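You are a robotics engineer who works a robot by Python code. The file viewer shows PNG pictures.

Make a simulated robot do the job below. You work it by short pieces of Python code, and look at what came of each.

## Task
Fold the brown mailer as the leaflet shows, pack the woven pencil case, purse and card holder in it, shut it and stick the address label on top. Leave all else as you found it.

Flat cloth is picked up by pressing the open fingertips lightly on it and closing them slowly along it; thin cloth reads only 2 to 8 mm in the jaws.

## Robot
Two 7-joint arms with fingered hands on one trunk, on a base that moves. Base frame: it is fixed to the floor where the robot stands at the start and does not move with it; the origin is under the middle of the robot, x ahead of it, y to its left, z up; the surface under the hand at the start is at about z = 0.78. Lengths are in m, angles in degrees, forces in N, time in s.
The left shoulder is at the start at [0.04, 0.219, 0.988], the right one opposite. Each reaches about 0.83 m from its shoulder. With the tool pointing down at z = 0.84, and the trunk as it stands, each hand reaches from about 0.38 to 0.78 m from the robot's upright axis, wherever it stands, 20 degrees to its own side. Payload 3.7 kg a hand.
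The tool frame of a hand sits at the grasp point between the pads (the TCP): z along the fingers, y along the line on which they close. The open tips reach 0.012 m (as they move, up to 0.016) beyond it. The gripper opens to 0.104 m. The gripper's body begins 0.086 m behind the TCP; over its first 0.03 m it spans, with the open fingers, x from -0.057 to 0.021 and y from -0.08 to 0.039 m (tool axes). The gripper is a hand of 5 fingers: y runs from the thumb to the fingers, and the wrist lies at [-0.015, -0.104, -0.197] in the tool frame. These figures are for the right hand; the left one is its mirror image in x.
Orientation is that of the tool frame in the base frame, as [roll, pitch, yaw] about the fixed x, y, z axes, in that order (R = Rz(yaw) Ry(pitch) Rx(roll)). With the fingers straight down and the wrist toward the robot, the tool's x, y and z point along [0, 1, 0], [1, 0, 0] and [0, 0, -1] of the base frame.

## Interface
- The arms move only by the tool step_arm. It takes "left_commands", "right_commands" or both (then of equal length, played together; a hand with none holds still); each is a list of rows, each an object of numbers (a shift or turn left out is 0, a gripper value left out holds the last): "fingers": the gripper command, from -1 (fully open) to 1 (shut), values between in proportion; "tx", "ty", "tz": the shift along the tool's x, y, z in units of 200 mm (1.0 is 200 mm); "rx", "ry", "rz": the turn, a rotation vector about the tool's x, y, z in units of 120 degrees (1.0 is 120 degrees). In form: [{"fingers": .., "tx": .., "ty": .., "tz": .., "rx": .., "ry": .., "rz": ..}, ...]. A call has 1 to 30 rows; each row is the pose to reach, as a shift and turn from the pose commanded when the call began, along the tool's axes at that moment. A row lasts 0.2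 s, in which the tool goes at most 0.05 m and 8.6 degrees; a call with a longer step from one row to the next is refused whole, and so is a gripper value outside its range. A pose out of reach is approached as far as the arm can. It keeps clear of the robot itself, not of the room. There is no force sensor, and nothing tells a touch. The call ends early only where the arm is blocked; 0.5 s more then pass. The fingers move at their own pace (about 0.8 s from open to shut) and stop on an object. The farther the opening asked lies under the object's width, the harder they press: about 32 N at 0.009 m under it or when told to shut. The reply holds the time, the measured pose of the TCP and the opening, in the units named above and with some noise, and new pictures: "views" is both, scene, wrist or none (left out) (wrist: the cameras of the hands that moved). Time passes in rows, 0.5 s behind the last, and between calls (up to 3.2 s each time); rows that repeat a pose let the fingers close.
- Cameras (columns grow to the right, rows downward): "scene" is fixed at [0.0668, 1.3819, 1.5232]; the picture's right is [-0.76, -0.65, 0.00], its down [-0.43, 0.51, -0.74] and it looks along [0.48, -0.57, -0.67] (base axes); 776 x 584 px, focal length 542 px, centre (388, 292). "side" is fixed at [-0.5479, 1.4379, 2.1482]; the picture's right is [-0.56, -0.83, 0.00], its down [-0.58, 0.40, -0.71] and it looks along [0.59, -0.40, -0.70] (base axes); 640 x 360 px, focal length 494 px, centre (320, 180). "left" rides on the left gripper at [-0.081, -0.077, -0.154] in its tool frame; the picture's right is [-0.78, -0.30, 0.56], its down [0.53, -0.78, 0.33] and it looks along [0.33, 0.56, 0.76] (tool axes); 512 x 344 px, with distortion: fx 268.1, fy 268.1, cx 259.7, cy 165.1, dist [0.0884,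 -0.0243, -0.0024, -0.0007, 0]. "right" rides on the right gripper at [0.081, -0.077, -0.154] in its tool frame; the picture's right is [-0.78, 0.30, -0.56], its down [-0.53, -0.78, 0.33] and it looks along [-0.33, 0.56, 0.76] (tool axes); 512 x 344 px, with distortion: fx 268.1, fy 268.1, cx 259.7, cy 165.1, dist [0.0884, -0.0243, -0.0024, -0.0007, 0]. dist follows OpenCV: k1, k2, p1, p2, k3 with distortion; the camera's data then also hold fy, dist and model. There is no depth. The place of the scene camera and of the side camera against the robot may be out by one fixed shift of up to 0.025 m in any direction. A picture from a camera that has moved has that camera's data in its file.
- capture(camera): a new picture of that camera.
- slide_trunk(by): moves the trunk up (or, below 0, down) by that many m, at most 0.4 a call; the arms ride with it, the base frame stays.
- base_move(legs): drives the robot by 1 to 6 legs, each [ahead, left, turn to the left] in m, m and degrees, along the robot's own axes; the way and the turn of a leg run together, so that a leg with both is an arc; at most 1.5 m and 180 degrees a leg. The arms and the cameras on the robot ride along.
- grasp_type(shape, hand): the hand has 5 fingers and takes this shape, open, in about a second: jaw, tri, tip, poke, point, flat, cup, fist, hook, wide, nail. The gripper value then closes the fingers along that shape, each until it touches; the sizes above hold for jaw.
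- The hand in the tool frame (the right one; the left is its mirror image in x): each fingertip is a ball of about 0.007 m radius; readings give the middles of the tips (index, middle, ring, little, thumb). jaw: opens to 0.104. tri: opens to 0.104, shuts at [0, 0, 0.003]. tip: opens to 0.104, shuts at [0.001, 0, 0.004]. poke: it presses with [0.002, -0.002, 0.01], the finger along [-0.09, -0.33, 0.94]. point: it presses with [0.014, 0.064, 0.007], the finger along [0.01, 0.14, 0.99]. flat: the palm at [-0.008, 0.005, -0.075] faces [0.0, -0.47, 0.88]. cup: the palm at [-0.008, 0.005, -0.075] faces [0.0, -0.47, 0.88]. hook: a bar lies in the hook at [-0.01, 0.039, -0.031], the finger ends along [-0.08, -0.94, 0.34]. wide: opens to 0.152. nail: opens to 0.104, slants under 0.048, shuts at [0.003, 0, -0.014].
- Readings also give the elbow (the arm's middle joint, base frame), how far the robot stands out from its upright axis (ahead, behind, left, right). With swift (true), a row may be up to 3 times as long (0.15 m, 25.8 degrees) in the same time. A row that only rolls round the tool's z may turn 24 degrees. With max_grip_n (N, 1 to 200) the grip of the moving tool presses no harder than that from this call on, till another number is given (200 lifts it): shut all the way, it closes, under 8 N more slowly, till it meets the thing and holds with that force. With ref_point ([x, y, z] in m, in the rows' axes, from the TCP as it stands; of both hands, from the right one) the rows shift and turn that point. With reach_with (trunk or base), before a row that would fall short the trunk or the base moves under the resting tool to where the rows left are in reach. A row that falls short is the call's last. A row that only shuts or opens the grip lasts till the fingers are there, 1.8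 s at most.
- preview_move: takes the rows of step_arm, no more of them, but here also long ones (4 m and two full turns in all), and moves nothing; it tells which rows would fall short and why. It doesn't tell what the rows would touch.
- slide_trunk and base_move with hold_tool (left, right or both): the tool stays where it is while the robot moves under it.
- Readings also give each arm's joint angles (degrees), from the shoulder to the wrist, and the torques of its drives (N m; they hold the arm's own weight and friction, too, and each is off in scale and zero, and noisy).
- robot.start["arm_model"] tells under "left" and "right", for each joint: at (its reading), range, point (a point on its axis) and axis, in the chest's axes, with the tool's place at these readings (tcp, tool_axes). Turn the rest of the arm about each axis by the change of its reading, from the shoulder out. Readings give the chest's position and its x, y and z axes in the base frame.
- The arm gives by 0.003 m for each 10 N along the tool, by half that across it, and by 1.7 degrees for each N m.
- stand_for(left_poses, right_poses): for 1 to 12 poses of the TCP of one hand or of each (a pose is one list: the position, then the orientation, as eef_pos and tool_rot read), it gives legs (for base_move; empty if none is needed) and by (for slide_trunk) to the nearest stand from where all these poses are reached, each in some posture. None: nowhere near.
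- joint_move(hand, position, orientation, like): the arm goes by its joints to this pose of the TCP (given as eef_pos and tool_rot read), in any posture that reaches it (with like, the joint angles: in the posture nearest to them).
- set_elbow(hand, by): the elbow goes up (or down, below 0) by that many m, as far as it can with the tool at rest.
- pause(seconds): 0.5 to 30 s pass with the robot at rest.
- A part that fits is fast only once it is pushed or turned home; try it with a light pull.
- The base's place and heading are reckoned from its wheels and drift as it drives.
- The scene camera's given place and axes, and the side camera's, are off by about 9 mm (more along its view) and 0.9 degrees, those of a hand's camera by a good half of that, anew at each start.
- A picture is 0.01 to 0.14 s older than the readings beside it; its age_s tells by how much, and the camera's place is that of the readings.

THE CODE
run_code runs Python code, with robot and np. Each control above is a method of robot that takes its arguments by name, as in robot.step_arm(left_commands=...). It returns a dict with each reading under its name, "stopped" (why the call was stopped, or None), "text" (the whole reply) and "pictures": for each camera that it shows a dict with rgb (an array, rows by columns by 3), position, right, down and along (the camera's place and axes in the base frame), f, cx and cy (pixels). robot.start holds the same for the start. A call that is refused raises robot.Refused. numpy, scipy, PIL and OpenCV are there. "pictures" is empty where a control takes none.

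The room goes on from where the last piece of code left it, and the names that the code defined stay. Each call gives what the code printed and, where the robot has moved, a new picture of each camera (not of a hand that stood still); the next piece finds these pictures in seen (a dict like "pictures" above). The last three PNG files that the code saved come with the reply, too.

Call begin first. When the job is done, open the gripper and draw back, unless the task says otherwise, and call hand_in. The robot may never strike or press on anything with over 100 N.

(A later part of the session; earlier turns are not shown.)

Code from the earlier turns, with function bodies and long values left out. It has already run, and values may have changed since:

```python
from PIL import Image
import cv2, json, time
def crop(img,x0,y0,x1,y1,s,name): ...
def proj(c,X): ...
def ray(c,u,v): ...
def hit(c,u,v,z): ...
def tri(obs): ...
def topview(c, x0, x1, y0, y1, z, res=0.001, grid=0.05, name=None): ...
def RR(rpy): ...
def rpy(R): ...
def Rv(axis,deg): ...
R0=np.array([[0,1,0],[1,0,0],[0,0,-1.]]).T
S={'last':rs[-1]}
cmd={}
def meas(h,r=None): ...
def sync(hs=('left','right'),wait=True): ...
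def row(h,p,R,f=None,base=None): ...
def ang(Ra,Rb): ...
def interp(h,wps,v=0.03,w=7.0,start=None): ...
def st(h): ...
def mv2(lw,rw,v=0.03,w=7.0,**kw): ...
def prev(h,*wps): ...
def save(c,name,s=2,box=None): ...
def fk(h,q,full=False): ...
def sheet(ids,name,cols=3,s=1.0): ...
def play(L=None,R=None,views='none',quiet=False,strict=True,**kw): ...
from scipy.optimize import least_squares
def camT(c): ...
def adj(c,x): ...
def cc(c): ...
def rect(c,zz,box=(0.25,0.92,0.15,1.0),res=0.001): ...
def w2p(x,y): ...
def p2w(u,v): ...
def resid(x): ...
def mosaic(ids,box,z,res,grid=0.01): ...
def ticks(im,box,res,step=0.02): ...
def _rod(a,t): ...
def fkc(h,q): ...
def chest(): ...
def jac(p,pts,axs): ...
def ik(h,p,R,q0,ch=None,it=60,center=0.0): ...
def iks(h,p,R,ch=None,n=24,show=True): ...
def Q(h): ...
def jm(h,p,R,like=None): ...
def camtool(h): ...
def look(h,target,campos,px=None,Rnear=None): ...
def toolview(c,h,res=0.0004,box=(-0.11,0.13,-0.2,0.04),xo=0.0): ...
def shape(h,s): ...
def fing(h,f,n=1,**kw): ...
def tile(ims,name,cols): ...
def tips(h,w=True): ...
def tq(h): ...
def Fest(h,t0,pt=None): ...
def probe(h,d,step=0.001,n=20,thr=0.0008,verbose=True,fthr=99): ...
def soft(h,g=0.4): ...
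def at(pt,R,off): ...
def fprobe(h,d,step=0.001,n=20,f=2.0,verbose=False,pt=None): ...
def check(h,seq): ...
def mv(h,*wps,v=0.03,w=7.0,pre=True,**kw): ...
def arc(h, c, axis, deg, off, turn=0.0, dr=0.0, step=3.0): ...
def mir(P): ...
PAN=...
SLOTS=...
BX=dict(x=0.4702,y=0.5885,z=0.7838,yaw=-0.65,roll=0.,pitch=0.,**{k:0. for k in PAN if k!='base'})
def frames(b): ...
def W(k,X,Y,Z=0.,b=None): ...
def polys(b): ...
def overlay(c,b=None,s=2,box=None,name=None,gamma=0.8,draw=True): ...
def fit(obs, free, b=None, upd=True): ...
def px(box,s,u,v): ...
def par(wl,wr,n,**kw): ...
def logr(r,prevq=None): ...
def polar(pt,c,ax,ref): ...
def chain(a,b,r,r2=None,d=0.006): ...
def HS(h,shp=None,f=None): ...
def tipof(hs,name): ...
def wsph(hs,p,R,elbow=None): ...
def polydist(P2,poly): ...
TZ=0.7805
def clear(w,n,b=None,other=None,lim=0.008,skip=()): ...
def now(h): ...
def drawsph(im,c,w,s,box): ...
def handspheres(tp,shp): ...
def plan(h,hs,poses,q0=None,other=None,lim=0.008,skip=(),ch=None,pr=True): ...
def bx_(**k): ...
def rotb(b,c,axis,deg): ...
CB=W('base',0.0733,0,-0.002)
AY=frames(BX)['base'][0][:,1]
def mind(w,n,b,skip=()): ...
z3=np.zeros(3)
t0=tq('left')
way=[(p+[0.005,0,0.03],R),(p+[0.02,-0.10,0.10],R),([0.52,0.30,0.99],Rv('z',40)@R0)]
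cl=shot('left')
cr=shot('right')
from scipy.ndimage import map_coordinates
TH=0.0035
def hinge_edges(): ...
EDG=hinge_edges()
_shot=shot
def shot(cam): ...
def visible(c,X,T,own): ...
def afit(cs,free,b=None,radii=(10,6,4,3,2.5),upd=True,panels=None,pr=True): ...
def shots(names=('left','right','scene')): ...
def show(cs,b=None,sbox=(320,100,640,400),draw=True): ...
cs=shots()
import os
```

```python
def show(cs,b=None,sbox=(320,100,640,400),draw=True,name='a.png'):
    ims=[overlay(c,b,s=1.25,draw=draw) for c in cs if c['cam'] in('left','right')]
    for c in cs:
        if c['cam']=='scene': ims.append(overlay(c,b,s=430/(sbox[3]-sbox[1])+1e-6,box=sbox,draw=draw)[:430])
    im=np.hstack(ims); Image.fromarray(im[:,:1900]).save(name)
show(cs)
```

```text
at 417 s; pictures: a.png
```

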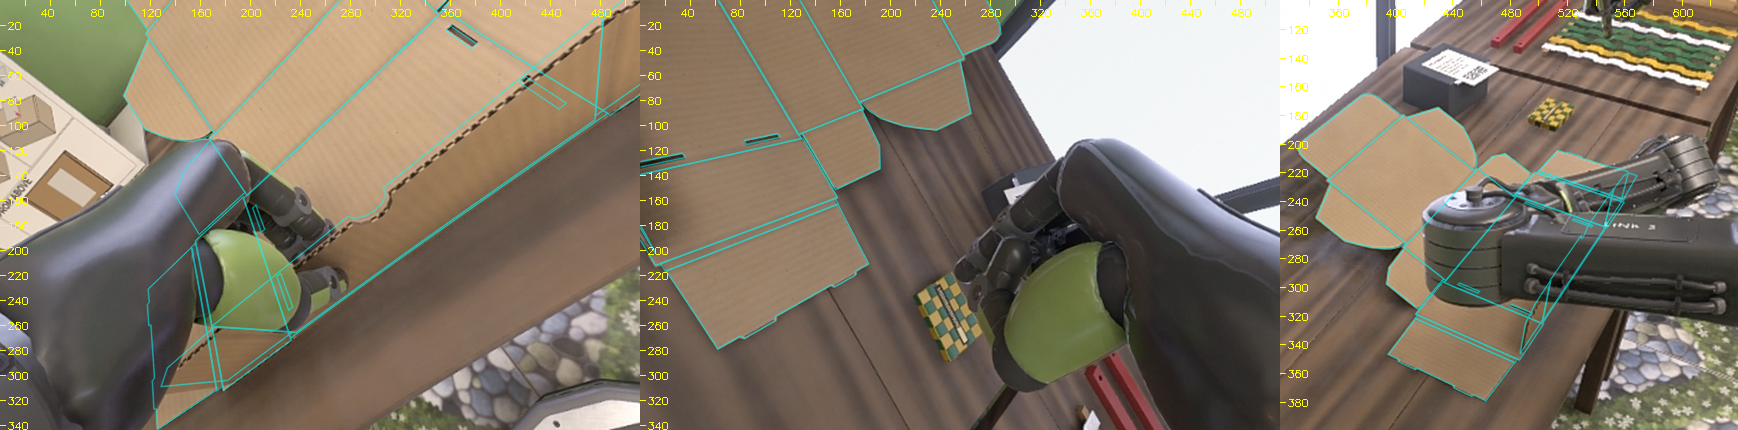

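```python
BX['F']=89
from scipy.optimize import minimize
def dists(w,n,b,T=None):
    T=T or frames(b); D={}
    for k in PAN:
        R,t=T[k]; l=(w[:,:3]-t)@R; D[k]=np.hypot(polydist(l[:,:2],PAN[k][3]),np.maximum(abs(l[:,2]+0.00175)-0.00175,0))-w[:,3]
    ex=np.maximum(0.29+(0.67-w[:,1])*0.1645-w[:,0],0); D['table']=np.hypot(ex,np.maximum(w[:,2]-TZ,0))-w[:,3]
    return D
def score(h,hs,tipname,pt,R,b,q0,ch=None,other=None,cap=0.015,T=None):
    tip=tipof(hs,tipname); p=at(pt,R,tip); q,e,m,pts=ik(h,p,R,q0,ch=ch,it=25,center=0.3)
    w,n=wsph(hs,p,R,pts[3]); D=dists(w,n,b,T); dm=np.min([D[k] for k in D],0)
    need=np.minimum(cap,0.25*np.maximum(np.linalg.norm(w[:,:3]-pt,axis=1)-0.012,0))
    far=need>0.001; v=(dm/np.maximum(need,1e-4))[far]; j=v.argmin(); s=min(v[j],1.0); why=(n[far][j],min(D,key=lambda k:D[k][far][j]),int(dm[far][j]*1000))
    if other is not None:
        d=(np.linalg.norm(w[:,None,:3]-other[0][None,:,:3],axis=-1)-w[:,None,3]-other[0][None,:,3]).min()
        if d/0.025<s: s=d/0.025; why=('other',int(d*1000))
    return s+min(m,25)/50-e*60,why,round(m),q,e
def search(h,hs,tipname,pt,b,cands,ch=None,other=None,top=5,q0=None):
    T=frames(b); out=[]
    for key,R in cands:
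        s=score(h,hs,tipname,pt,R,b,Q(h) if q0 is None else q0,ch,other,T=T); out.append((s[0],key,s[1],s[2],np.round(s[3]).astype(int).tolist(),round(s[4],3)))
    out.sort(key=lambda r:-r[0])
    for r in out[:top]: print('  %.2f'%r[0],*r[1:])
    return out
def handR(h,dirv,az,el,roll):
    # orientation with tool direction dirv pointing to azimuth az, sloping down by el; roll 0 = palm down, +90 = thumb side up
    d=np.array(dirv,float); d/=np.linalg.norm(d); a0=np.degrees(np.arctan2(d[2],d[1]))
    return Rv('z',az)@Rv('y',el)@Rv('x',roll*(1 if h=='right' else -1))@Rv('y',-a0)@R0
FD=(0,0.85,0.53)
hf=HS('right','flat'); c0,C=chest(); ch2=(c0+[0,0,-0.07],C)
B2=bx_(x=0.425,y=0.60,yaw=-5,lid=0)
cands=[((az,el,ro),handR('right',FD,az,el,ro)) for az in(55,70,85,100) for el in(10,18,26,35) for ro in(-20,0,20,45,70,95)]
t=time.time()
for a,d in((23,0.12),(23,0.15),(45,0.06),(45,0.09)):
    b=dict(B2,B=a); print(a,d); search('right',hf,'middleT',W('B',0.0733+d,-0.085,-0.0105,b),b,cands,ch2,top=4)
print(time.time()-t)
```

```text
23 0.12
  -2.25 (70, 10, 95) (np.str_('middle2'), 'lid', -3) 30 [48, 31, -38, 53, 130, -85, 7] 0.0
  -2.70 (55, 35, -20) (np.str_('middle2'), 'lid', -4) 50 [79, 48, -84, 94, 81, -53, -26] 0.0
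  -2.87 (55, 35, 0) (np.str_('middle2'), 'lid', -4) 53 [79, 48, -82, 91, 91, -57, -15] 0.0
  -2.90 (85, 10, 95) (np.str_('middle2'), 'lid', -1) 7 [64, 22, -47, 25, 130, -108, -4] 0.027
23 0.15
  -2.25 (70, 10, 95) (np.str_('middle2'), 'lid', -3) 25 [55, 27, -39, 41, 128, -90, 5] 0.0
  -2.70 (55, 35, -20) (np.str_('middle2'), 'lid', -4) 57 [81, 45, -82, 87, 84, -55, -31] 0.0
  -2.87 (55, 35, 0) (np.str_('middle2'), 'lid', -4) 56 [80, 44, -81, 83, 93, -59, -20] 0.0
  -3.25 (55, 35, 20) (np.str_('middle2'), 'lid', -4) 53 [78, 43, -79, 80, 101, -62, -8] 0.0
45 0.06
  0.07 (100, 10, 45) (np.str_('middle2'), 'B', 0) 2 [72, 14, -65, 8, 122, -113, -70] 0.001
  -0.27 (85, 10, 95) (np.str_('littleT'), 'table', -6) 16 [52, 32, -46, 50, 134, -99, 2] 0.0
  -0.50 (100, 26, 95) (np.str_('middle1'), 'wR', -6) 1 [73, 21, -70, 26, 131, -114, -6] 0.0
  -0.57 (100, 10, 20) (np.str_('middle2'), 'B', -1) 17 [67, 26, -64, 33, 124, -98, -82] 0.0
45 0.09
  -0.31 (85, 10, 95) (np.str_('index2'), 'wR', -3) 13 [57, 29, -46, 43, 133, -102, 2] 0.0
  -0.67 (85, 10, 70) (np.str_('middle2'), 'lid', -1) 18 [60, 32, -53, 47, 131, -97, -22] 0.0
  -0.82 (100, 10, 20) (np.str_('middle2'), 'lid', -1) 6 [75, 15, -63, 8, 119, -107, -91] 0.0
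  -1.04 (85, 18, 95) (np.str_('middle2'), 'lid', -1) 17 [60, 33, -52, 50, 132, -98, 8] 0.0
13.749738216400146
at 417 s; pictures: none, as the robot has not moved
```

```python
B2=bx_(x=0.45,y=0.60,yaw=-55,lid=0)
cands=[((az,el,ro),handR('right',FD,az,el,ro)) for az in(65,80,95) for el in(8,12,16,22) for ro in(-20,0,15,30)]
for a,d in((23,0.065),(23,0.09)):
    b=dict(B2,B=a); print(a,d); search('right',hf,'middleT',W('B',0.0733+d,-0.08,-0.0105,b),b,cands,None,top=5)
cands=[((az,el,ro),handR('right',FD,az,el,ro)) for az in(65,80,95) for el in(12,22,35,50) for ro in(0,20,45)]
for a,d in((45,0.06),(90,0.06),(129,0.06)):
    b=dict(B2,B=a); print(a,d); search('right',hf,'middleT',W('B',0.0733+d,-0.07,-0.0105,b),b,cands,None,top=4)
```

```text
23 0.065
  0.16 (95, 8, -20) (np.str_('ringT'), 'lid', 0) 38 [40, 46, -50, 63, 126, -74, -120] 0.0
  0.02 (95, 8, 0) (np.str_('index2'), 'wR', -2) 35 [45, 45, -56, 59, 126, -80, -103] 0.0
  -0.52 (80, 8, -20) (np.str_('middle2'), 'lid', -1) 35 [28, 57, -47, 83, 129, -51, -112] 0.0
  -0.53 (80, 8, 30) (np.str_('indexT'), 'B', -3) 32 [36, 53, -54, 73, 132, -72, -68] 0.0
  -0.57 (95, 12, -20) (np.str_('middle2'), 'lid', -1) 39 [42, 49, -54, 68, 125, -70, -117] 0.0
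23 0.09
  0.16 (95, 8, -20) (np.str_('ringT'), 'lid', 0) 37 [43, 45, -49, 58, 125, -78, -122] 0.0
  0.02 (95, 8, 0) (np.str_('index2'), 'wR', -2) 31 [48, 44, -56, 53, 126, -84, -105] 0.0
  -0.52 (80, 8, -20) (np.str_('middle2'), 'lid', -1) 35 [30, 56, -46, 79, 129, -56, -112] 0.0
  -0.53 (80, 8, 30) (np.str_('indexT'), 'lid', -3) 32 [38, 52, -53, 68, 132, -76, -69] 0.0
  -0.57 (95, 12, -20) (np.str_('middle2'), 'lid', -1) 39 [45, 48, -53, 62, 125, -75, -119] 0.0
45 0.06
  -0.11 (95, 12, 0) (np.str_('indexT'), 'B', -2) 39 [48, 49, -60, 69, 125, -74, -95] 0.0
  -0.18 (65, 12, 20) (np.str_('index1'), 'wR', -8) 34 [36, 67, -64, 100, 130, -39, -59] 0.0
  -0.19 (65, 12, 45) (np.str_('index1'), 'wR', -8) 29 [31, 63, -56, 95, 135, -50, -42] 0.0
  -0.34 (80, 22, 45) (np.str_('thumb1'), 'wR', -12) 36 [51, 58, -69, 85, 128, -69, -38] 0.0
90 0.06
  0.14 (95, 12, 45) (np.str_('indexT'), 'lid', -1) 30 [51, 47, -64, 72, 131, -85, -50] 0.0
  0.11 (95, 12, 0) (np.str_('indexT'), 'B', -1) 38 [49, 53, -63, 82, 126, -68, -88] 0.0
  -0.00 (95, 22, 0) (np.str_('indexT'), 'B', -1) 45 [59, 55, -72, 89, 119, -65, -78] 0.0
  -0.14 (95, 12, 20) (np.str_('indexT'), 'B', -2) 37 [51, 50, -64, 78, 127, -76, -71] 0.0
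129 0.06
  1.50 (80, 35, 45) (np.str_('indexT'), 'lid', 3) 36 [65, 59, -81, 108, 112, -61, -7] 0.0
  1.50 (95, 35, 45) (np.str_('indexT'), 'lid', 6) 40 [68, 51, -80, 94, 117, -75, -23] 0.0
  1.50 (95, 22, 20) (np.str_('indexT'), 'B', 3) 44 [58, 53, -75, 92, 120, -67, -57] 0.0
  1.50 (80, 22, 45) (np.str_('indexT'), 'lid', 5) 40 [53, 61, -74, 103, 124, -56, -26] 0.0
at 417 s; pictures: none, as the robot has not moved
```

```python
cB=np.array([BX['x'],BX['y'],0.78]); cT=np.array([0.465,0.61,0.78]); dy=-72
p,R=cmd['left']; way=[(cB+(cT-cB)*s+Rv('z',dy*s)@(p-cB)+[0,0,0.002],Rv('z',dy*s)@R) for s in np.linspace(0,1,25)]
mv('left',*way,quiet=True); mv('left',(cmd['left'][0]+[0,0,-0.002],None))
BX.update(x=cT[0],y=cT[1],yaw=BX['yaw']+dy)
cs=shots(); afit(cs,['x','y','yaw','B','lid'],radii=(18,14,10,6,4,3,2.5)); show(cs,sbox=(340,120,660,420))
```

```text
left pos [0.4736 0.699  0.8356] rot [-179.9    0.    19.5] err mm [ 0.9 -0.6  1.8] deg 0.1 w 0.0 q [94, 44, -114, 101, 104, -34, -24]
{'x': 0.4743, 'y': 0.6121, 'yaw': -58.0, 'B': 24.4, 'lid': -1.8} med 0.28 n {'base': 28, 'F': 22, 'B': 3, 'lid': 10, 'tuck': 88, 'eFL': 20, 'wL': 77, 'oL': 26, 'sL': 4, 'iL': 53, 'eFR': 5, 'eBR': 12, 'oR': 7, 'eBL': 42, 'wR': 60}
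at 424 s; pictures: scene, left, side, a.png
```

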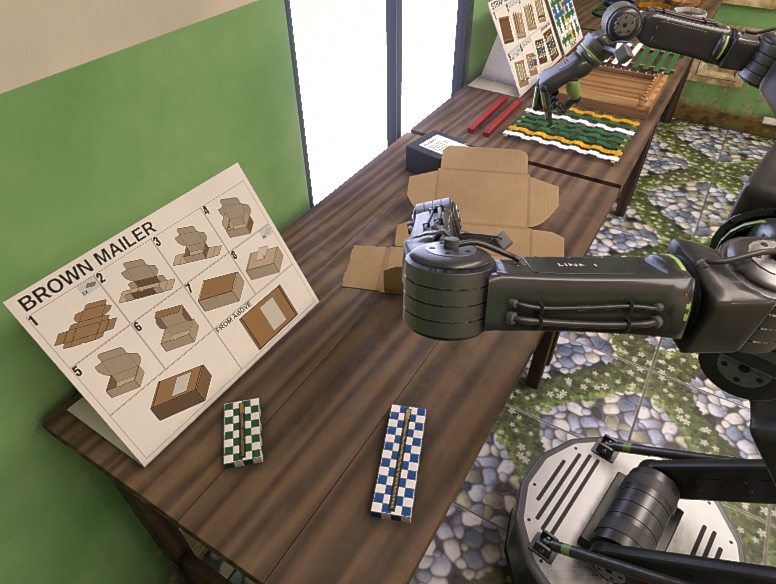

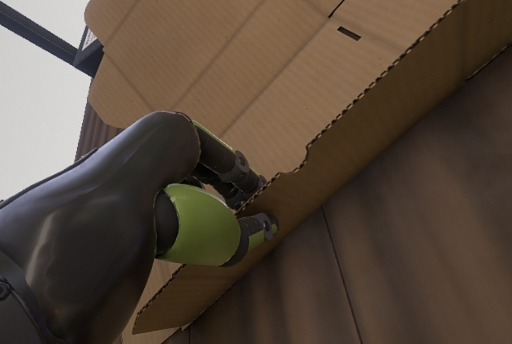

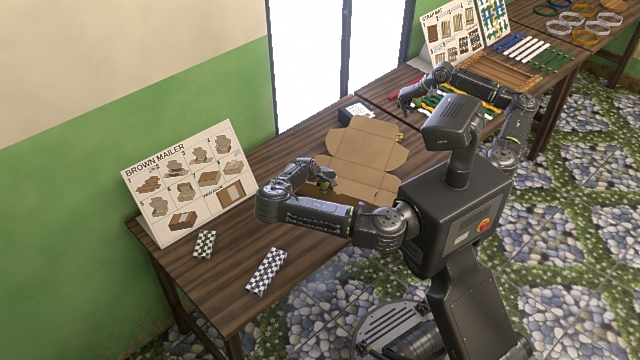

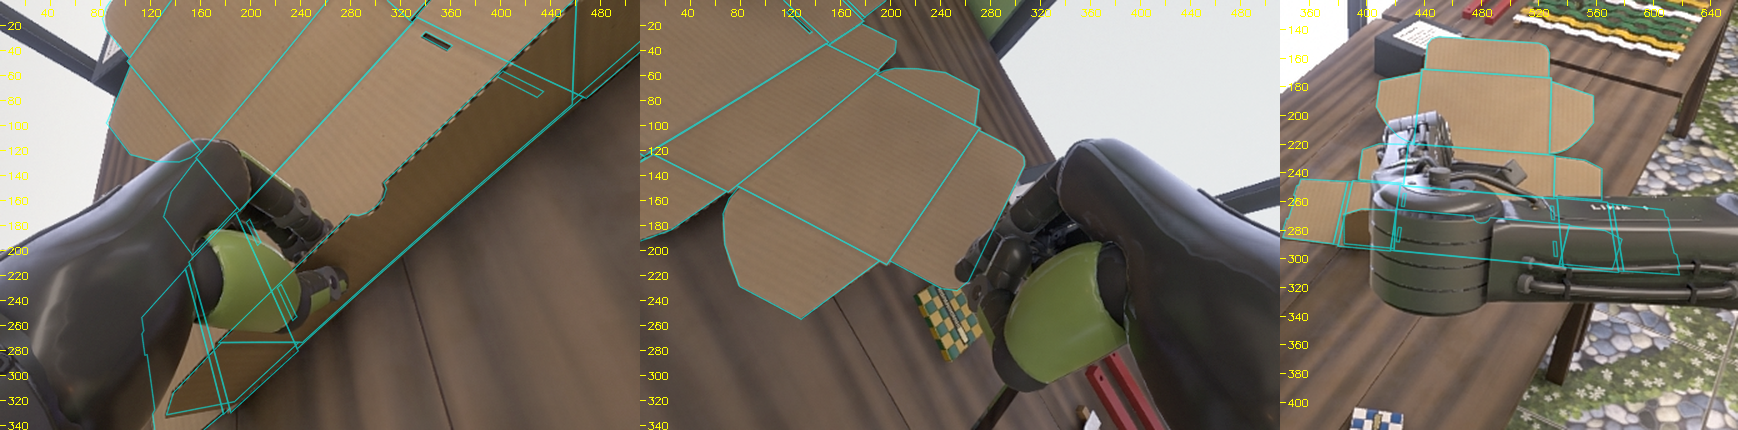

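```python
def com(b):
    T=frames(b); s=0;m=0
    for k in PAN:
        P2=np.array(PAN[k][3]); x,y=P2.T; x2,y2=np.roll(x,-1),np.roll(y,-1); cr_=x*y2-x2*y; A=cr_.sum()/2; c=np.array([((x+x2)*cr_).sum(),((y+y2)*cr_).sum(),0])/(6*A)
        s=s+abs(A)*(T[k][0]@c+T[k][1]); m+=abs(A)
    return (s/m-T['base'][1])@T['base'][0],m
print(com(BX))
mt=tipof(hf,'middleT')
keys=[(24,0.068,-0.075,98,7,-12),(35,0.066,-0.075,98,7,-8),(50,0.064,-0.07,98,8,0),(70,0.062,-0.065,98,10,15),(90,0.061,-0.06,98,15,25),(110,0.06,-0.06,98,24,30),(130,0.06,-0.06,98,35,30)]
def bkey(k):
    a,d,Y,az,el,ro=k; b=bx_(B=a); R=handR('right',FD,az,el,ro); return at(W('B',0.0733+d,Y,-0.0105,b),R,mt),R,b
ps=[bkey(k) for k in keys]; p,R,_=ps[0]; d=np.array([np.cos(np.radians(98)),np.sin(np.radians(98)),0])
app=[(p-d*s+[0,0,z],R,BX) for s,z in((0.20,0.06),(0.17,0.02),(0.12,0.01),(0.06,0.0),(0.02,-0.003))]
Rhl=Rv('z',BX['yaw'])@R0; hjo=HS('left','jaw',-1); phl=at(W('base',-0.025,-0.035,0.007),Rhl,tipof(hjo,'middleT'))
wl=plan('left',hjo,[(phl,Rhl,bx_(B=130))],lim=0.02)[0]
q0=iks('right',app[0][0],app[0][1])
plan('right',hf,app+ps,other=wl,lim=0.004);
```

```text
(array([ 0.0746, -0.    ,  0.0278]), np.float64(0.18822233000000005))
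0 [0.39  0.658 0.796] ik ok m23 [66, 47, -90, 121, 53, -48, 23] {'base:middle2': 15, 'base:index2': 16, 'base:middle3': 5, 'base:ringT': 4, 'base:middleT': 0, 'base:indexT': 2, 'base:index3': 6, 'base:ring3': 10, 'F:middle1': 12, 'F:index1': 11, 'F:little2': 19, 'F:ring1': 12, 'F:little1': 11, 'F:palm': 9, 'table:middle2': 18, 'table:index2': 20, 'table:middle3': 8, 'table:ringT': 8, 'table:middleT': 3, 'table:indexT': 5, 'table:thumb3': 11, 'table:index3': 10, 'table:thumbT': 6, 'table:ring3': 13}
0 [0.529 0.17  0.799] ik FAIL 0.065 m4 [61, 44, -41, 25, 111, -111, -126] {}
1 [0.525 0.199 0.759] ik FAIL 0.059 m6 [55, 39, -30, 25, 101, -109, -128] {}
2 [0.518 0.249 0.749] ik FAIL 0.026 m11 [53, 35, -30, 25, 102, -104, -128] {}
3 [0.509 0.308 0.739] ik ok m19 [50, 33, -39, 31, 110, -96, -125] {}
4 [0.504 0.348 0.736] ik ok m25 [44, 34, -37, 44, 111, -90, -118] {}
5 [0.501 0.368 0.739] ik ok m27 [42, 34, -36, 50, 110, -88, -114] {'B:middle3': 0, 'B:middleT': 0, 'lid:middle1': 3, 'lid:middle2': 0, 'lid:index2': 4, 'lid:middle3': 0, 'lid:ringT': 2, 'lid:middleT': 3, 'lid:ring2': 4, 'lid:index3': 4, 'lid:ring3': 2, 'wR:index2': 4, 'wR:index3': 4}
6 [0.492 0.373 0.75 ] ik ok m27 [42, 35, -38, 53, 111, -88, -108] {'B:indexT': 3, 'B:middle3': 1, 'B:middleT': 0, 'B:index3': 4, 'lid:middle2': 3, 'lid:middle3': 2}
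7 [0.481 0.382 0.765] ik ok m27 [44, 37, -42, 57, 113, -88, -97] {'B:indexT': 1, 'B:middle3': 2, 'B:middleT': 0, 'B:index3': 2, 'lid:index3': 3}
8 [0.457 0.397 0.785] ik ok m26 [47, 38, -48, 62, 116, -89, -79] {'B:indexT': -2, 'B:middle3': 4, 'B:middleT': 0, 'B:index3': 1, 'lid:indexT': 1, 'lid:index3': 2}
9 [0.44  0.413 0.805] ik ok m28 [50, 40, -54, 68, 116, -87, -63] {'B:indexT': 0, 'B:middleT': 0, 'B:index3': 4, 'lid:indexT': 0, 'lid:index3': 4}
10 [0.424 0.427 0.822] ik ok m31 [56, 42, -61, 78, 113, -84, -49] {'B:indexT': 3, 'B:middleT': 0, 'lid:indexT': 3}
11 [0.414 0.441 0.833] ik ok m35 [64, 43, -71, 87, 108, -80, -36] {'B:middleT': 0}
at 424 s; pictures: none, as the robot has not moved
```

```python
ch2=(chest()[0]+[0,0,-0.08],C)
def fp(x,y,z,az,el,ro): R=handR('right',FD,az,el,ro); return at([x,y,z],R,mt),R,BX
app=[fp(0.40,0.27,0.93,50,35,0),fp(0.38,0.29,0.85,65,18,0),fp(0.39,0.30,0.805,75,10,-5),fp(0.45,0.34,0.798,85,8,-10),fp(0.485,0.39,0.795,94,7,-12),fp(0.485,0.435,0.795,98,7,-12)]
print(ps[0][0]+ps[0][1]@mt)
plan('right',hf,app+ps,other=wl,lim=0.004,ch=ch2); plan('left',hjo,[(*cmd['left'],BX),(phl,Rhl,BX)],ch=ch2,lim=-1);
```

```text
[0.4843 0.4545 0.8017]
0 [0.323 0.195 0.916] ik ok m28 [89, 102, -75, 116, 116, -75, -36] {}
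1 [0.329 0.205 0.806] ik ok m26 [90, 101, -104, 106, 138, -58, -82] {}
2 [0.362 0.213 0.747] ik ok m8 [47, 88, -75, 90, 156, -61, -113] {}
3 [0.444 0.251 0.737] ik ok m30 [26, 56, -21, 73, 120, -85, -100] {}
4 [0.496 0.302 0.732] ik ok m24 [43, 45, -34, 58, 116, -91, -106] {'table:indexT': 3, 'table:thumb3': 2, 'table:thumb2': 3, 'table:thumbT': 1}
5 [0.502 0.348 0.732] ik ok m25 [45, 41, -37, 60, 115, -90, -105] {'table:indexT': 3, 'table:thumb3': 2, 'table:thumb2': 3, 'table:thumbT': 1}
6 [0.501 0.368 0.739] ik ok m27 [45, 41, -37, 64, 115, -88, -101] {'B:middle3': 0, 'B:middleT': 0, 'lid:middle1': 3, 'lid:middle2': 0, 'lid:index2': 4, 'lid:middle3': 0, 'lid:ringT': 2, 'lid:middleT': 3, 'lid:ring2': 4, 'lid:index3': 4, 'lid:ring3': 2, 'wR:index2': 4, 'wR:index3': 4}
7 [0.492 0.373 0.75 ] ik ok m27 [45, 42, -38, 66, 116, -88, -96] {'B:indexT': 3, 'B:middle3': 1, 'B:middleT': 0, 'B:index3': 4, 'lid:middle2': 3, 'lid:middle3': 2}
8 [0.481 0.382 0.765] ik ok m27 [48, 43, -42, 68, 117, -88, -85] {'B:indexT': 1, 'B:middle3': 2, 'B:middleT': 0, 'B:index3': 2, 'lid:index3': 3}
9 [0.457 0.397 0.785] ik ok m25 [53, 43, -48, 71, 120, -90, -68] {'B:indexT': -2, 'B:middle3': 4, 'B:middleT': 0, 'B:index3': 1, 'lid:indexT': 1, 'lid:index3': 2}
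10 [0.44  0.413 0.805] ik ok m26 [57, 44, -54, 76, 121, -89, -54] {'B:indexT': 0, 'B:middleT': 0, 'B:index3': 4, 'lid:indexT': 0, 'lid:index3': 4}
11 [0.424 0.427 0.822] ik ok m28 [64, 45, -62, 84, 119, -87, -41] {'B:indexT': 3, 'B:middleT': 0, 'lid:indexT': 3}
12 [0.414 0.441 0.833] ik ok m31 [74, 45, -73, 90, 115, -84, -30] {'B:middleT': 0}
0 [0.473 0.7   0.834] ik ok m40 [83, 48, -84, 104, 96, -56, -18] {}
1 [0.39  0.658 0.796] ik ok m18 [73, 49, -83, 126, 64, -57, 22] {}
at 424 s; pictures: none, as the robot has not moved
```

```python
mv('right',([0.40,0.22,1.0],Rv('z',40)@R0),quiet=True)
r=robot.slide_trunk(by=-0.07,hold_tool='both'); S['last']=r; print(r['stopped'],r['chest position']); st('left'); st('right'); sync('right')
shape('right','flat'); hf=HS('right'); mt=tipof(hf,'middleT'); print(tips('right',False))
app=[fp(0.40,0.27,0.93,50,35,0),fp(0.39,0.29,0.85,65,18,0),fp(0.41,0.31,0.81,77,10,-5),fp(0.455,0.345,0.801,86,8,-9),fp(0.485,0.39,0.798,94,7,-10)]
mv('right',*[a[:2] for a in app[:3]],v=0.03); soft('right')
mv('right',*[a[:2] for a in app[3:]],v=0.015); soft('right'); print(tips('right')); print(clear(*now('right')))
cs=shots(); show(cs,sbox=(340,120,660,420))
```

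```text
None [0.0024, 0.5946, 1.0576]
left pos [0.474  0.6991 0.8361] rot [-179.9    0.    19.5] err mm [ 1.3 -0.5  2.3] deg 0.1 w 0.0 q [103, 46, -112, 103, 110, -40, -23]
right pos [0.4    0.2197 1.0002] rot [179.9   0.1 130. ] err mm [ 0.  -0.3  0.2] deg 0.1 w 0.0001 q [99, 86, -72, 107, 110, -80, -16]
[[ 0.0096  0.0921 -0.0201]
 [-0.0119  0.1029 -0.0159]
 [-0.0331  0.0946 -0.0197]
 [-0.0565  0.0672 -0.0274]
 [ 0.0435  0.0542 -0.0458]]
right pos [0.3819 0.224  0.7564] rot [157.9   4.9 167.8] err mm [-2.2  0.   0.4] deg 0.2 w 0.0961 q [78, 84, -107, 87, 159, -61, -114]
right pos [0.4919 0.3029 0.7395] rot [ 155.3    9.7 -174.9] err mm [ 0.8 -0.6  0.3] deg 0.3 w 0.0961 q [60, 54, -74, 58, 144, -80, -114]
[[0.4625 0.377  0.7996]
 [0.4844 0.3908 0.8014]
 [0.5066 0.3838 0.8067]
 [0.5304 0.3601 0.8119]
 [0.4372 0.3307 0.7984]]
{}
at 434 s; pictures: scene, right, side, a.png
```

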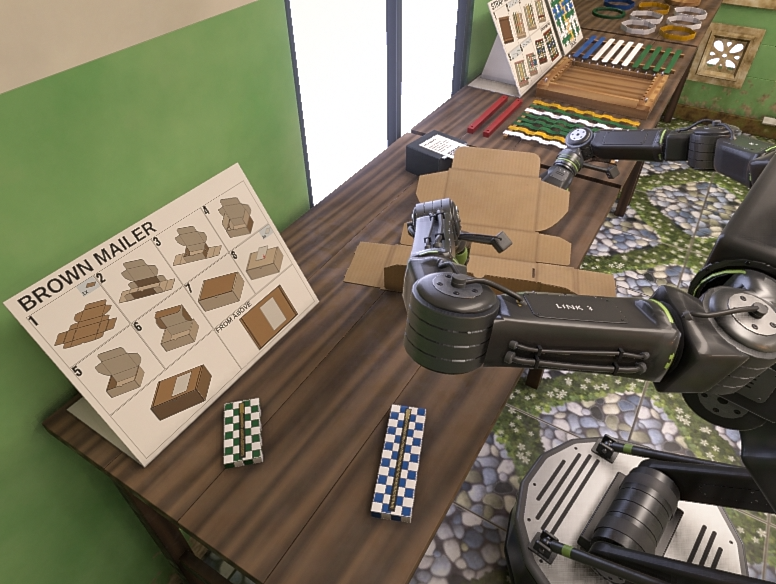

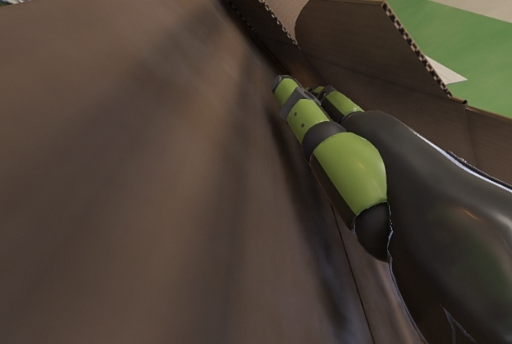

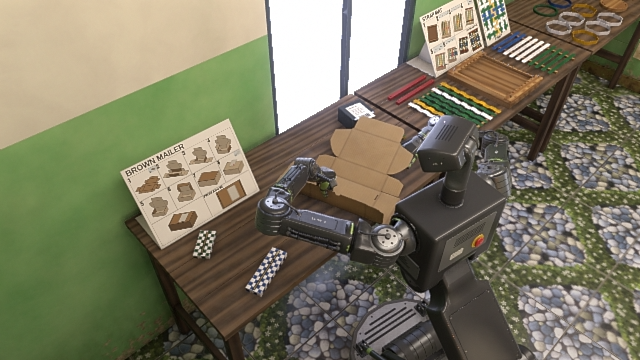

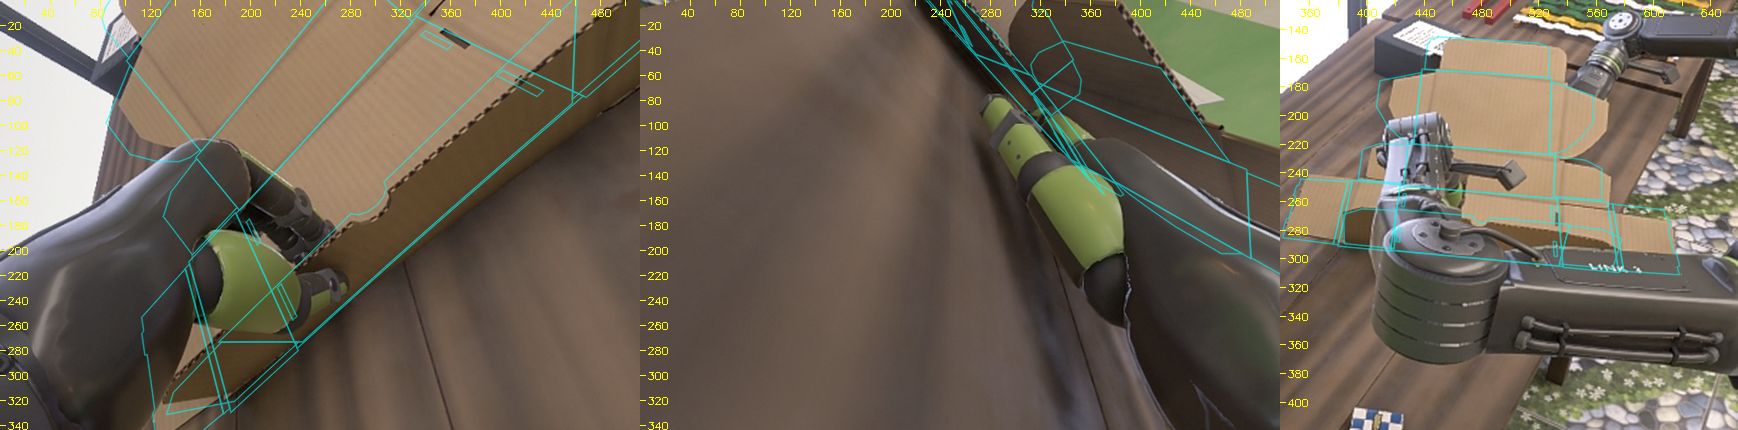

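```python
afit([cs[0],cs[2]],['x','y','yaw','B','lid'],radii=(18,14,10,6,4,3,2.5))
ps=[bkey(k) for k in keys]
p,R,_=bkey((BX['B']-1.5,0.072,-0.075,98,7,-10)); print(clear(*wsph(hf,p,R),lim=0.004))
mv('right',(p+[0,-0.02,-0.001],R),(p,R),v=0.01); 
fing('left',0.3,1,max_grip_n=200); fing('left',-1,2)
cs=shots(('left','scene')); afit(cs,['x','y','yaw','B','lid','F']); show(cs,sbox=(340,120,660,420))
```

```text
{'x': 0.4685, 'y': 0.6129, 'yaw': -62.1, 'B': 21.7, 'lid': 1.8} med 0.25 n {'base': 16, 'F': 20, 'B': 2, 'lid': 6, 'tuck': 60, 'eFL': 35, 'wL': 44, 'oL': 18, 'sL': 3, 'iL': 49, 'eFR': 2, 'eBR': 23, 'oR': 4, 'eBL': 9, 'wR': 33}
{'B:middle3': 1, 'B:middleT': 2, 'lid:middle1': 1, 'lid:middle2': 0, 'lid:middle3': 0, 'lid:middleT': 2}
right pos [0.4805 0.3647 0.7388] rot [ 155.3    9.8 -170.8] err mm [-1.1 -0.  -1.1] deg 0.2 w 0.0961 q [59, 52, -74, 68, 140, -74, -110]
{'x': 0.4688, 'y': 0.6139, 'yaw': -62.6, 'B': 22.9, 'lid': 1.0, 'F': 92.6} med 0.24 n {'base': 21, 'F': 30, 'B': 2, 'lid': 6, 'tuck': 59, 'eFL': 28, 'wL': 45, 'oL': 12, 'sL': 3, 'iL': 49, 'eFR': 4, 'eBR': 21, 'oR': 3, 'eBL': 9, 'wR': 33}
at 439 s; pictures: scene, right, left, side, a.png
```

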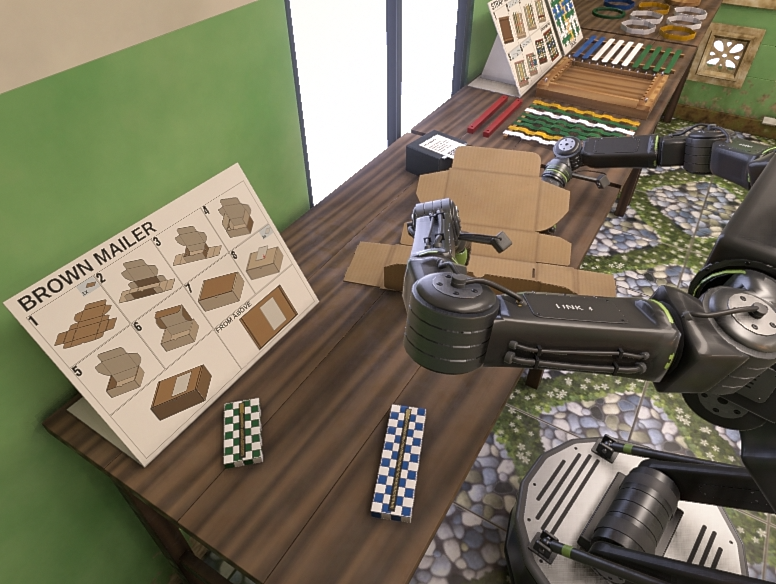

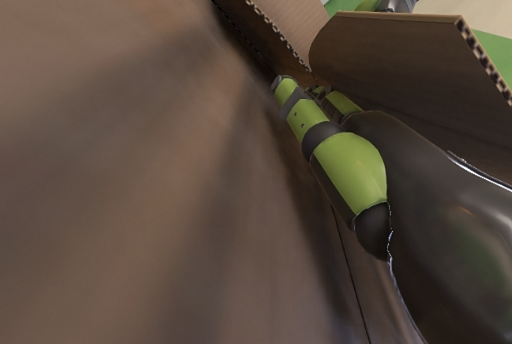

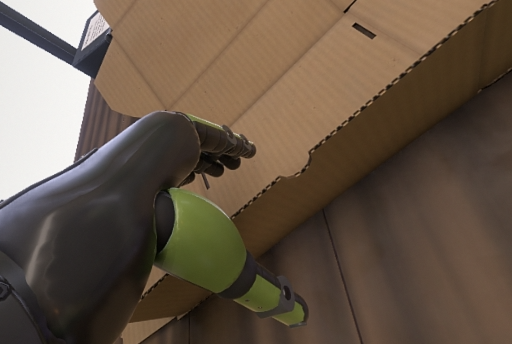

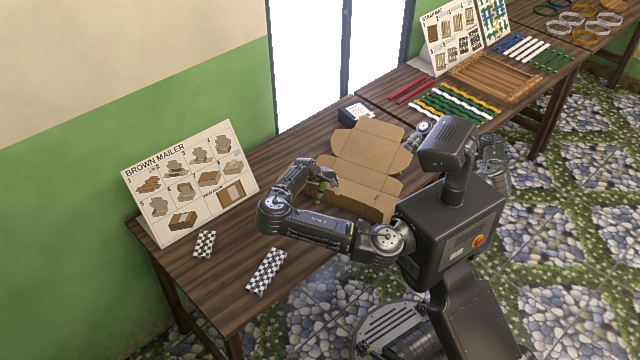

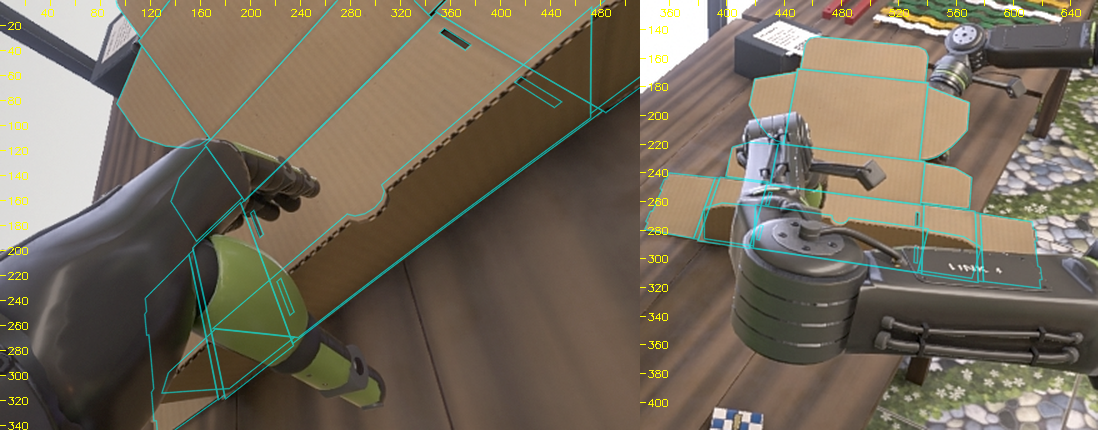

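```python
BX['F']=90
hjo=HS('left'); Rhl=Rv('z',BX['yaw'])@Rv('y',4)@R0; phl=at(W('base',-0.020,-0.04,0.007),Rhl,tipof(hjo,'middleT'))
print(clear(*wsph(hjo,phl,Rhl),b=bx_(B=130),lim=0.02,skip=('base','table')))
mv('left',(cmd['left'][0]+[0,0,0.005],None),(phl+[0,0,0.04],Rhl),(phl+[0,0,0.009],Rhl),v=0.02); soft('left')
fprobe('left',[0,0,-1],step=0.0015,n=20,f=21,pt=1); print(tips('left'))
t0=tq('right'); CB=W('base',0.0733,0,-0.0017); AY=frames(BX)['base'][0][:,1]; AX=frames(BX)['base'][0][:,0]
def ikeys(keys,a): K=np.array(keys,float); return [np.interp(a,K[:,0],K[:,j]) for j in range(K.shape[1])]
for a0,a1 in((24,40),(40,55),(55,70)):
    mv('right',*[bkey(ikeys(keys,a))[:2] for a in np.arange(a0+2,a1+0.1,2.5)],quiet=True); print(a1,polar(tips('right')[1],CB,-AY,AX),np.round(Fest('right',t0,tips('right')[1]),1))
BX['B']=68
cs=shots(); afit([cs[0],cs[2]],['x','y','yaw','B','lid']); show(cs,sbox=(340,60,660,360))
```

```text
{'F:index1': 19, 'F:little1': 16, 'F:ring1': 19, 'F:palm': 15, 'lid:palm': 17, 'tuck:wrist': 1}
left pos [0.3895 0.6611 0.8054] rot [-176.    -0.2   27.6] err mm [ 2.5  1.1 -1.5] deg 0.3 w 0.101 q [109, 41, -122, 123, 76, -35, 27]
left touch [-0.0, -0.4, -0.5, -0.0, 2.7, 5.7, 8.1, 11.1, 11.7, 14.3, 15.6, 18.2, 21.1] F [-3.9  6.5 21.1]
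[[0.4096 0.6069 0.7906]
 [0.4247 0.6148 0.7902]
 [0.44   0.619  0.7947]
 [0.4524 0.6301 0.8128]
 [0.3604 0.7141 0.7948]]
40 (0.0682, 35.5) [-0.3 -1.1 -1.9]
55 (0.0668, 48.0) [-0.1 -3.5 -2. ]
70 (0.0715, 64.1) [-0.  -3.5 -1.5]
{'x': 0.4684, 'y': 0.6136, 'yaw': -62.3, 'B': 74.0, 'lid': -1.8} med 0.25 n {'base': 13, 'F': 10, 'wL': 29, 'eFR': 31, 'eBR': 18, 'oR': 20, 'sR': 1, 'iR': 1, 'lid': 3, 'tuck': 42, 'eFL': 15, 'eBL': 22, 'oL': 10, 'sL': 2, 'iL': 42, 'wR': 26}
at 453 s; pictures: scene, right, left, side, a.png
```

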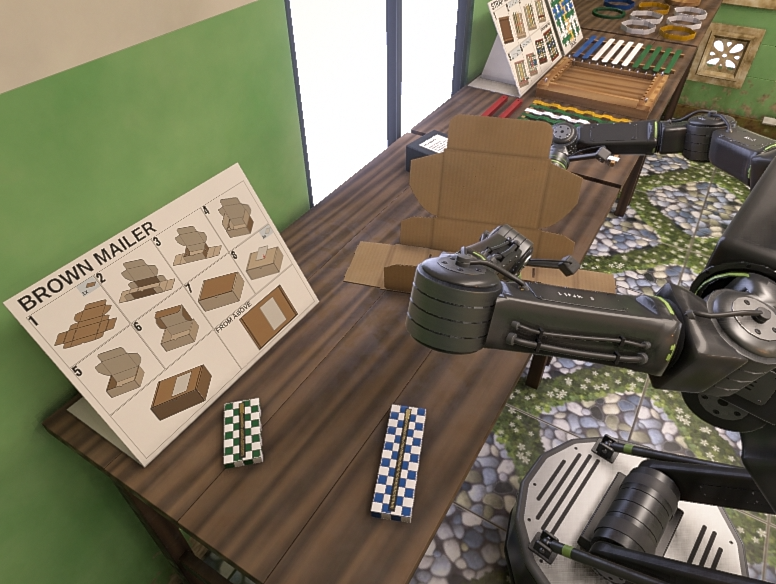

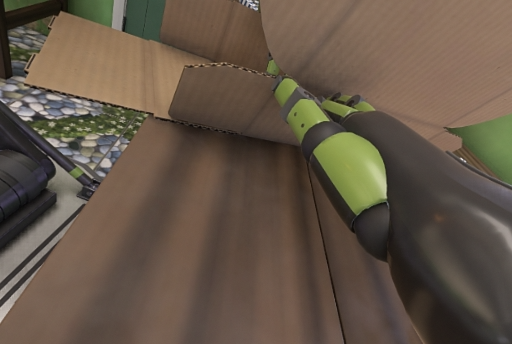

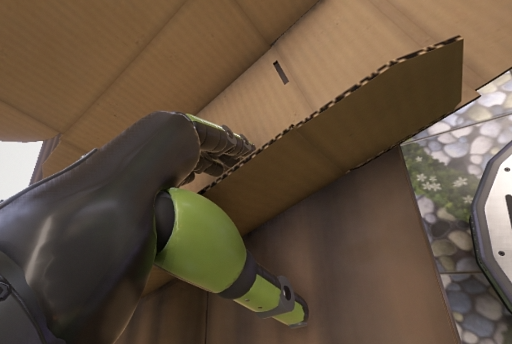

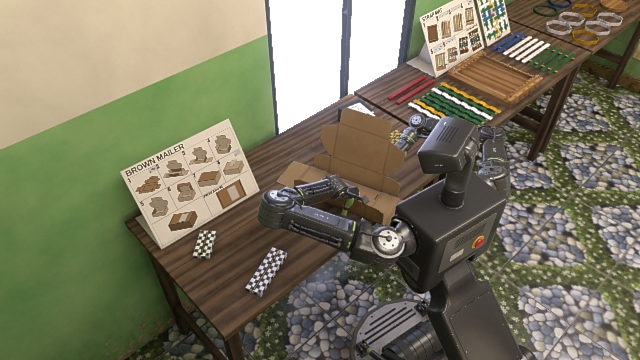

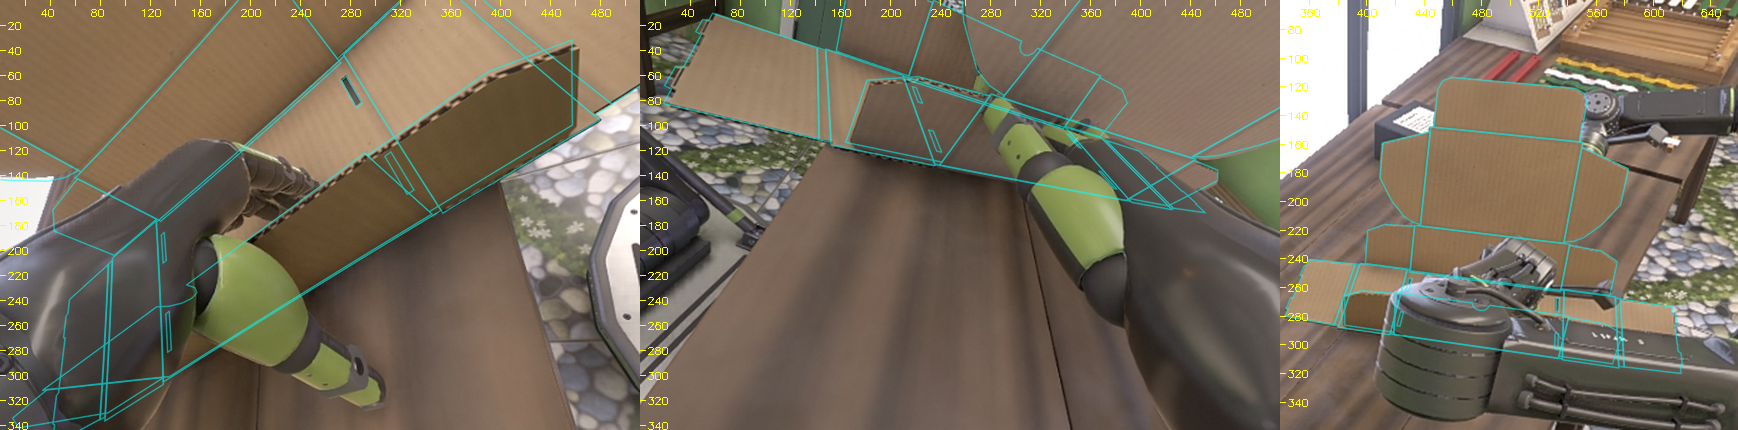

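```python
keys2=[(70,0.060,-0.065,98,10,15),(90,0.057,-0.06,98,15,25),(110,0.057,-0.06,98,24,30),(135,0.057,-0.06,98,37,30)]
for a0,a1 in((70,95),(95,115),(115,125)):
    mv('right',*[bkey(ikeys(keys2,a))[:2] for a in np.arange(a0+2.5,a1+0.1,2.5)],quiet=True); print(a1,polar(tips('right')[1],CB,-AY,AX),np.round(Fest('right',t0,tips('right')[1]),1))
BX['B']=125; BX['lid']=3
cs=shots(); afit(cs,['B','lid']); show(cs,sbox=(340,60,660,360))
```

```text
95 (0.0577, 85.8) [ 0.5 -5.3 -0.1]
115 (0.0648, 105.9) [-0.2 -5.1  2.1]
125 (0.0637, 115.0) [-0.2 -4.7  5. ]
{'B': 120.2, 'lid': 7.4} med 0.58 n {'base': 20, 'F': 9, 'B': 3, 'eFR': 47, 'eBR': 37, 'wR': 34, 'oR': 42, 'sR': 3, 'iR': 40, 'eBL': 36, 'wL': 28, 'oL': 9, 'sL': 3, 'iL': 43, 'lid': 1, 'tuck': 11, 'eFL': 13}
at 459 s; pictures: scene, right, side, a.png
```

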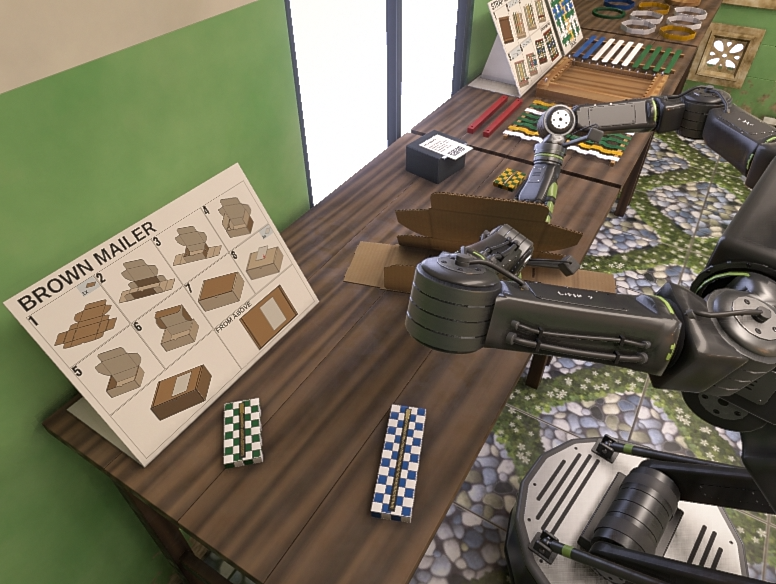

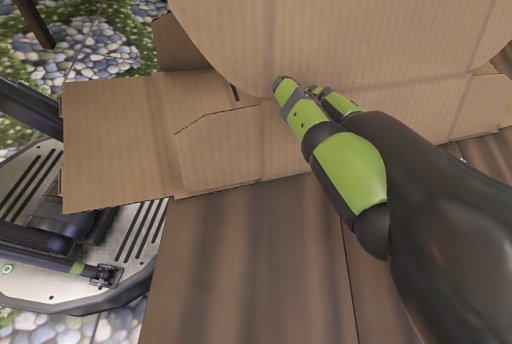

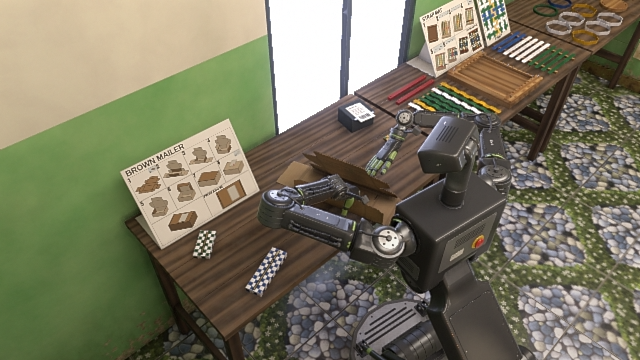

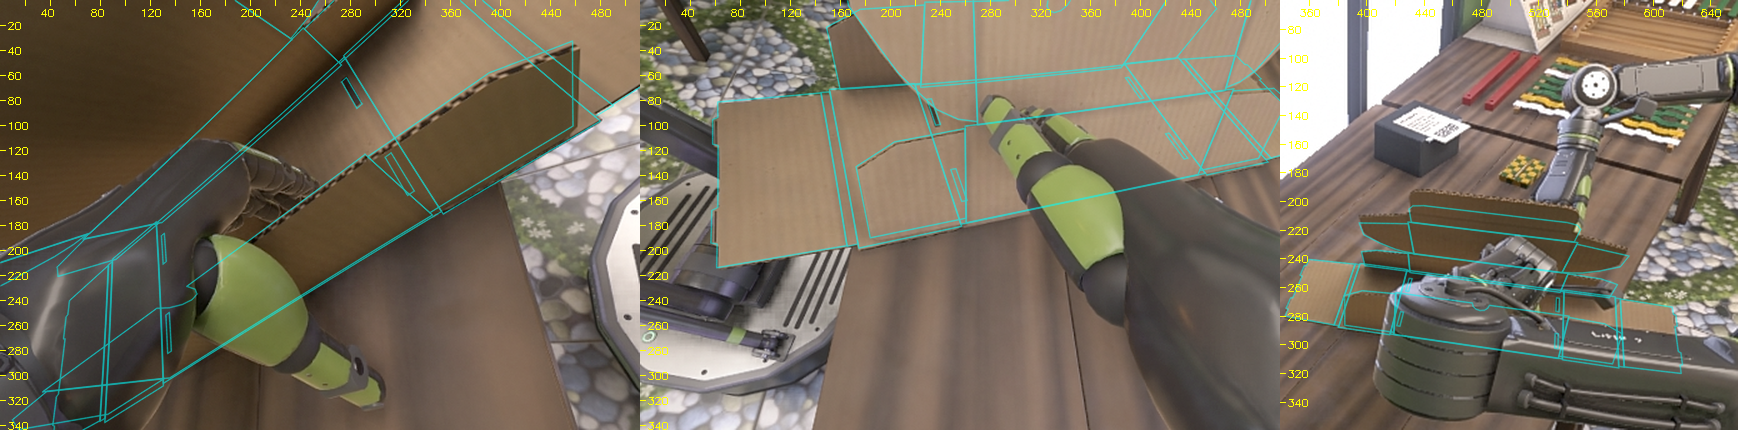

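```python
mv('right',*[bkey(ikeys(keys2,a))[:2] for a in(127.5,130)],quiet=True); print(polar(tips('right')[1],CB,-AY,AX),np.round(Fest('right',t0,tips('right')[1]),1))
mv('right',*[bkey(ikeys(keys2,a))[:2] for a in np.arange(125,69,-5)],quiet=True)
mv('right',(cmd['right'][0]+AX*0.015,None),quiet=True); robot.pause(seconds=1)
BX['B']=88; BX['lid']=0
cs=shots(); afit(cs,['B','lid']); show(cs,sbox=(340,60,660,360))
```

```text
(0.0645, 119.6) [-0.7 -2.9  3.3]
{'B': 88.0, 'lid': -4.2} med 0.50 n {'base': 14, 'F': 9, 'B': 3, 'eFR': 41, 'eBR': 49, 'oR': 37, 'sR': 3, 'iR': 38, 'eBL': 36, 'wL': 41, 'wR': 29, 'lid': 4, 'tuck': 49, 'eFL': 14, 'oL': 10, 'sL': 2, 'iL': 42}
at 465 s; pictures: scene, right, side, a.png
```

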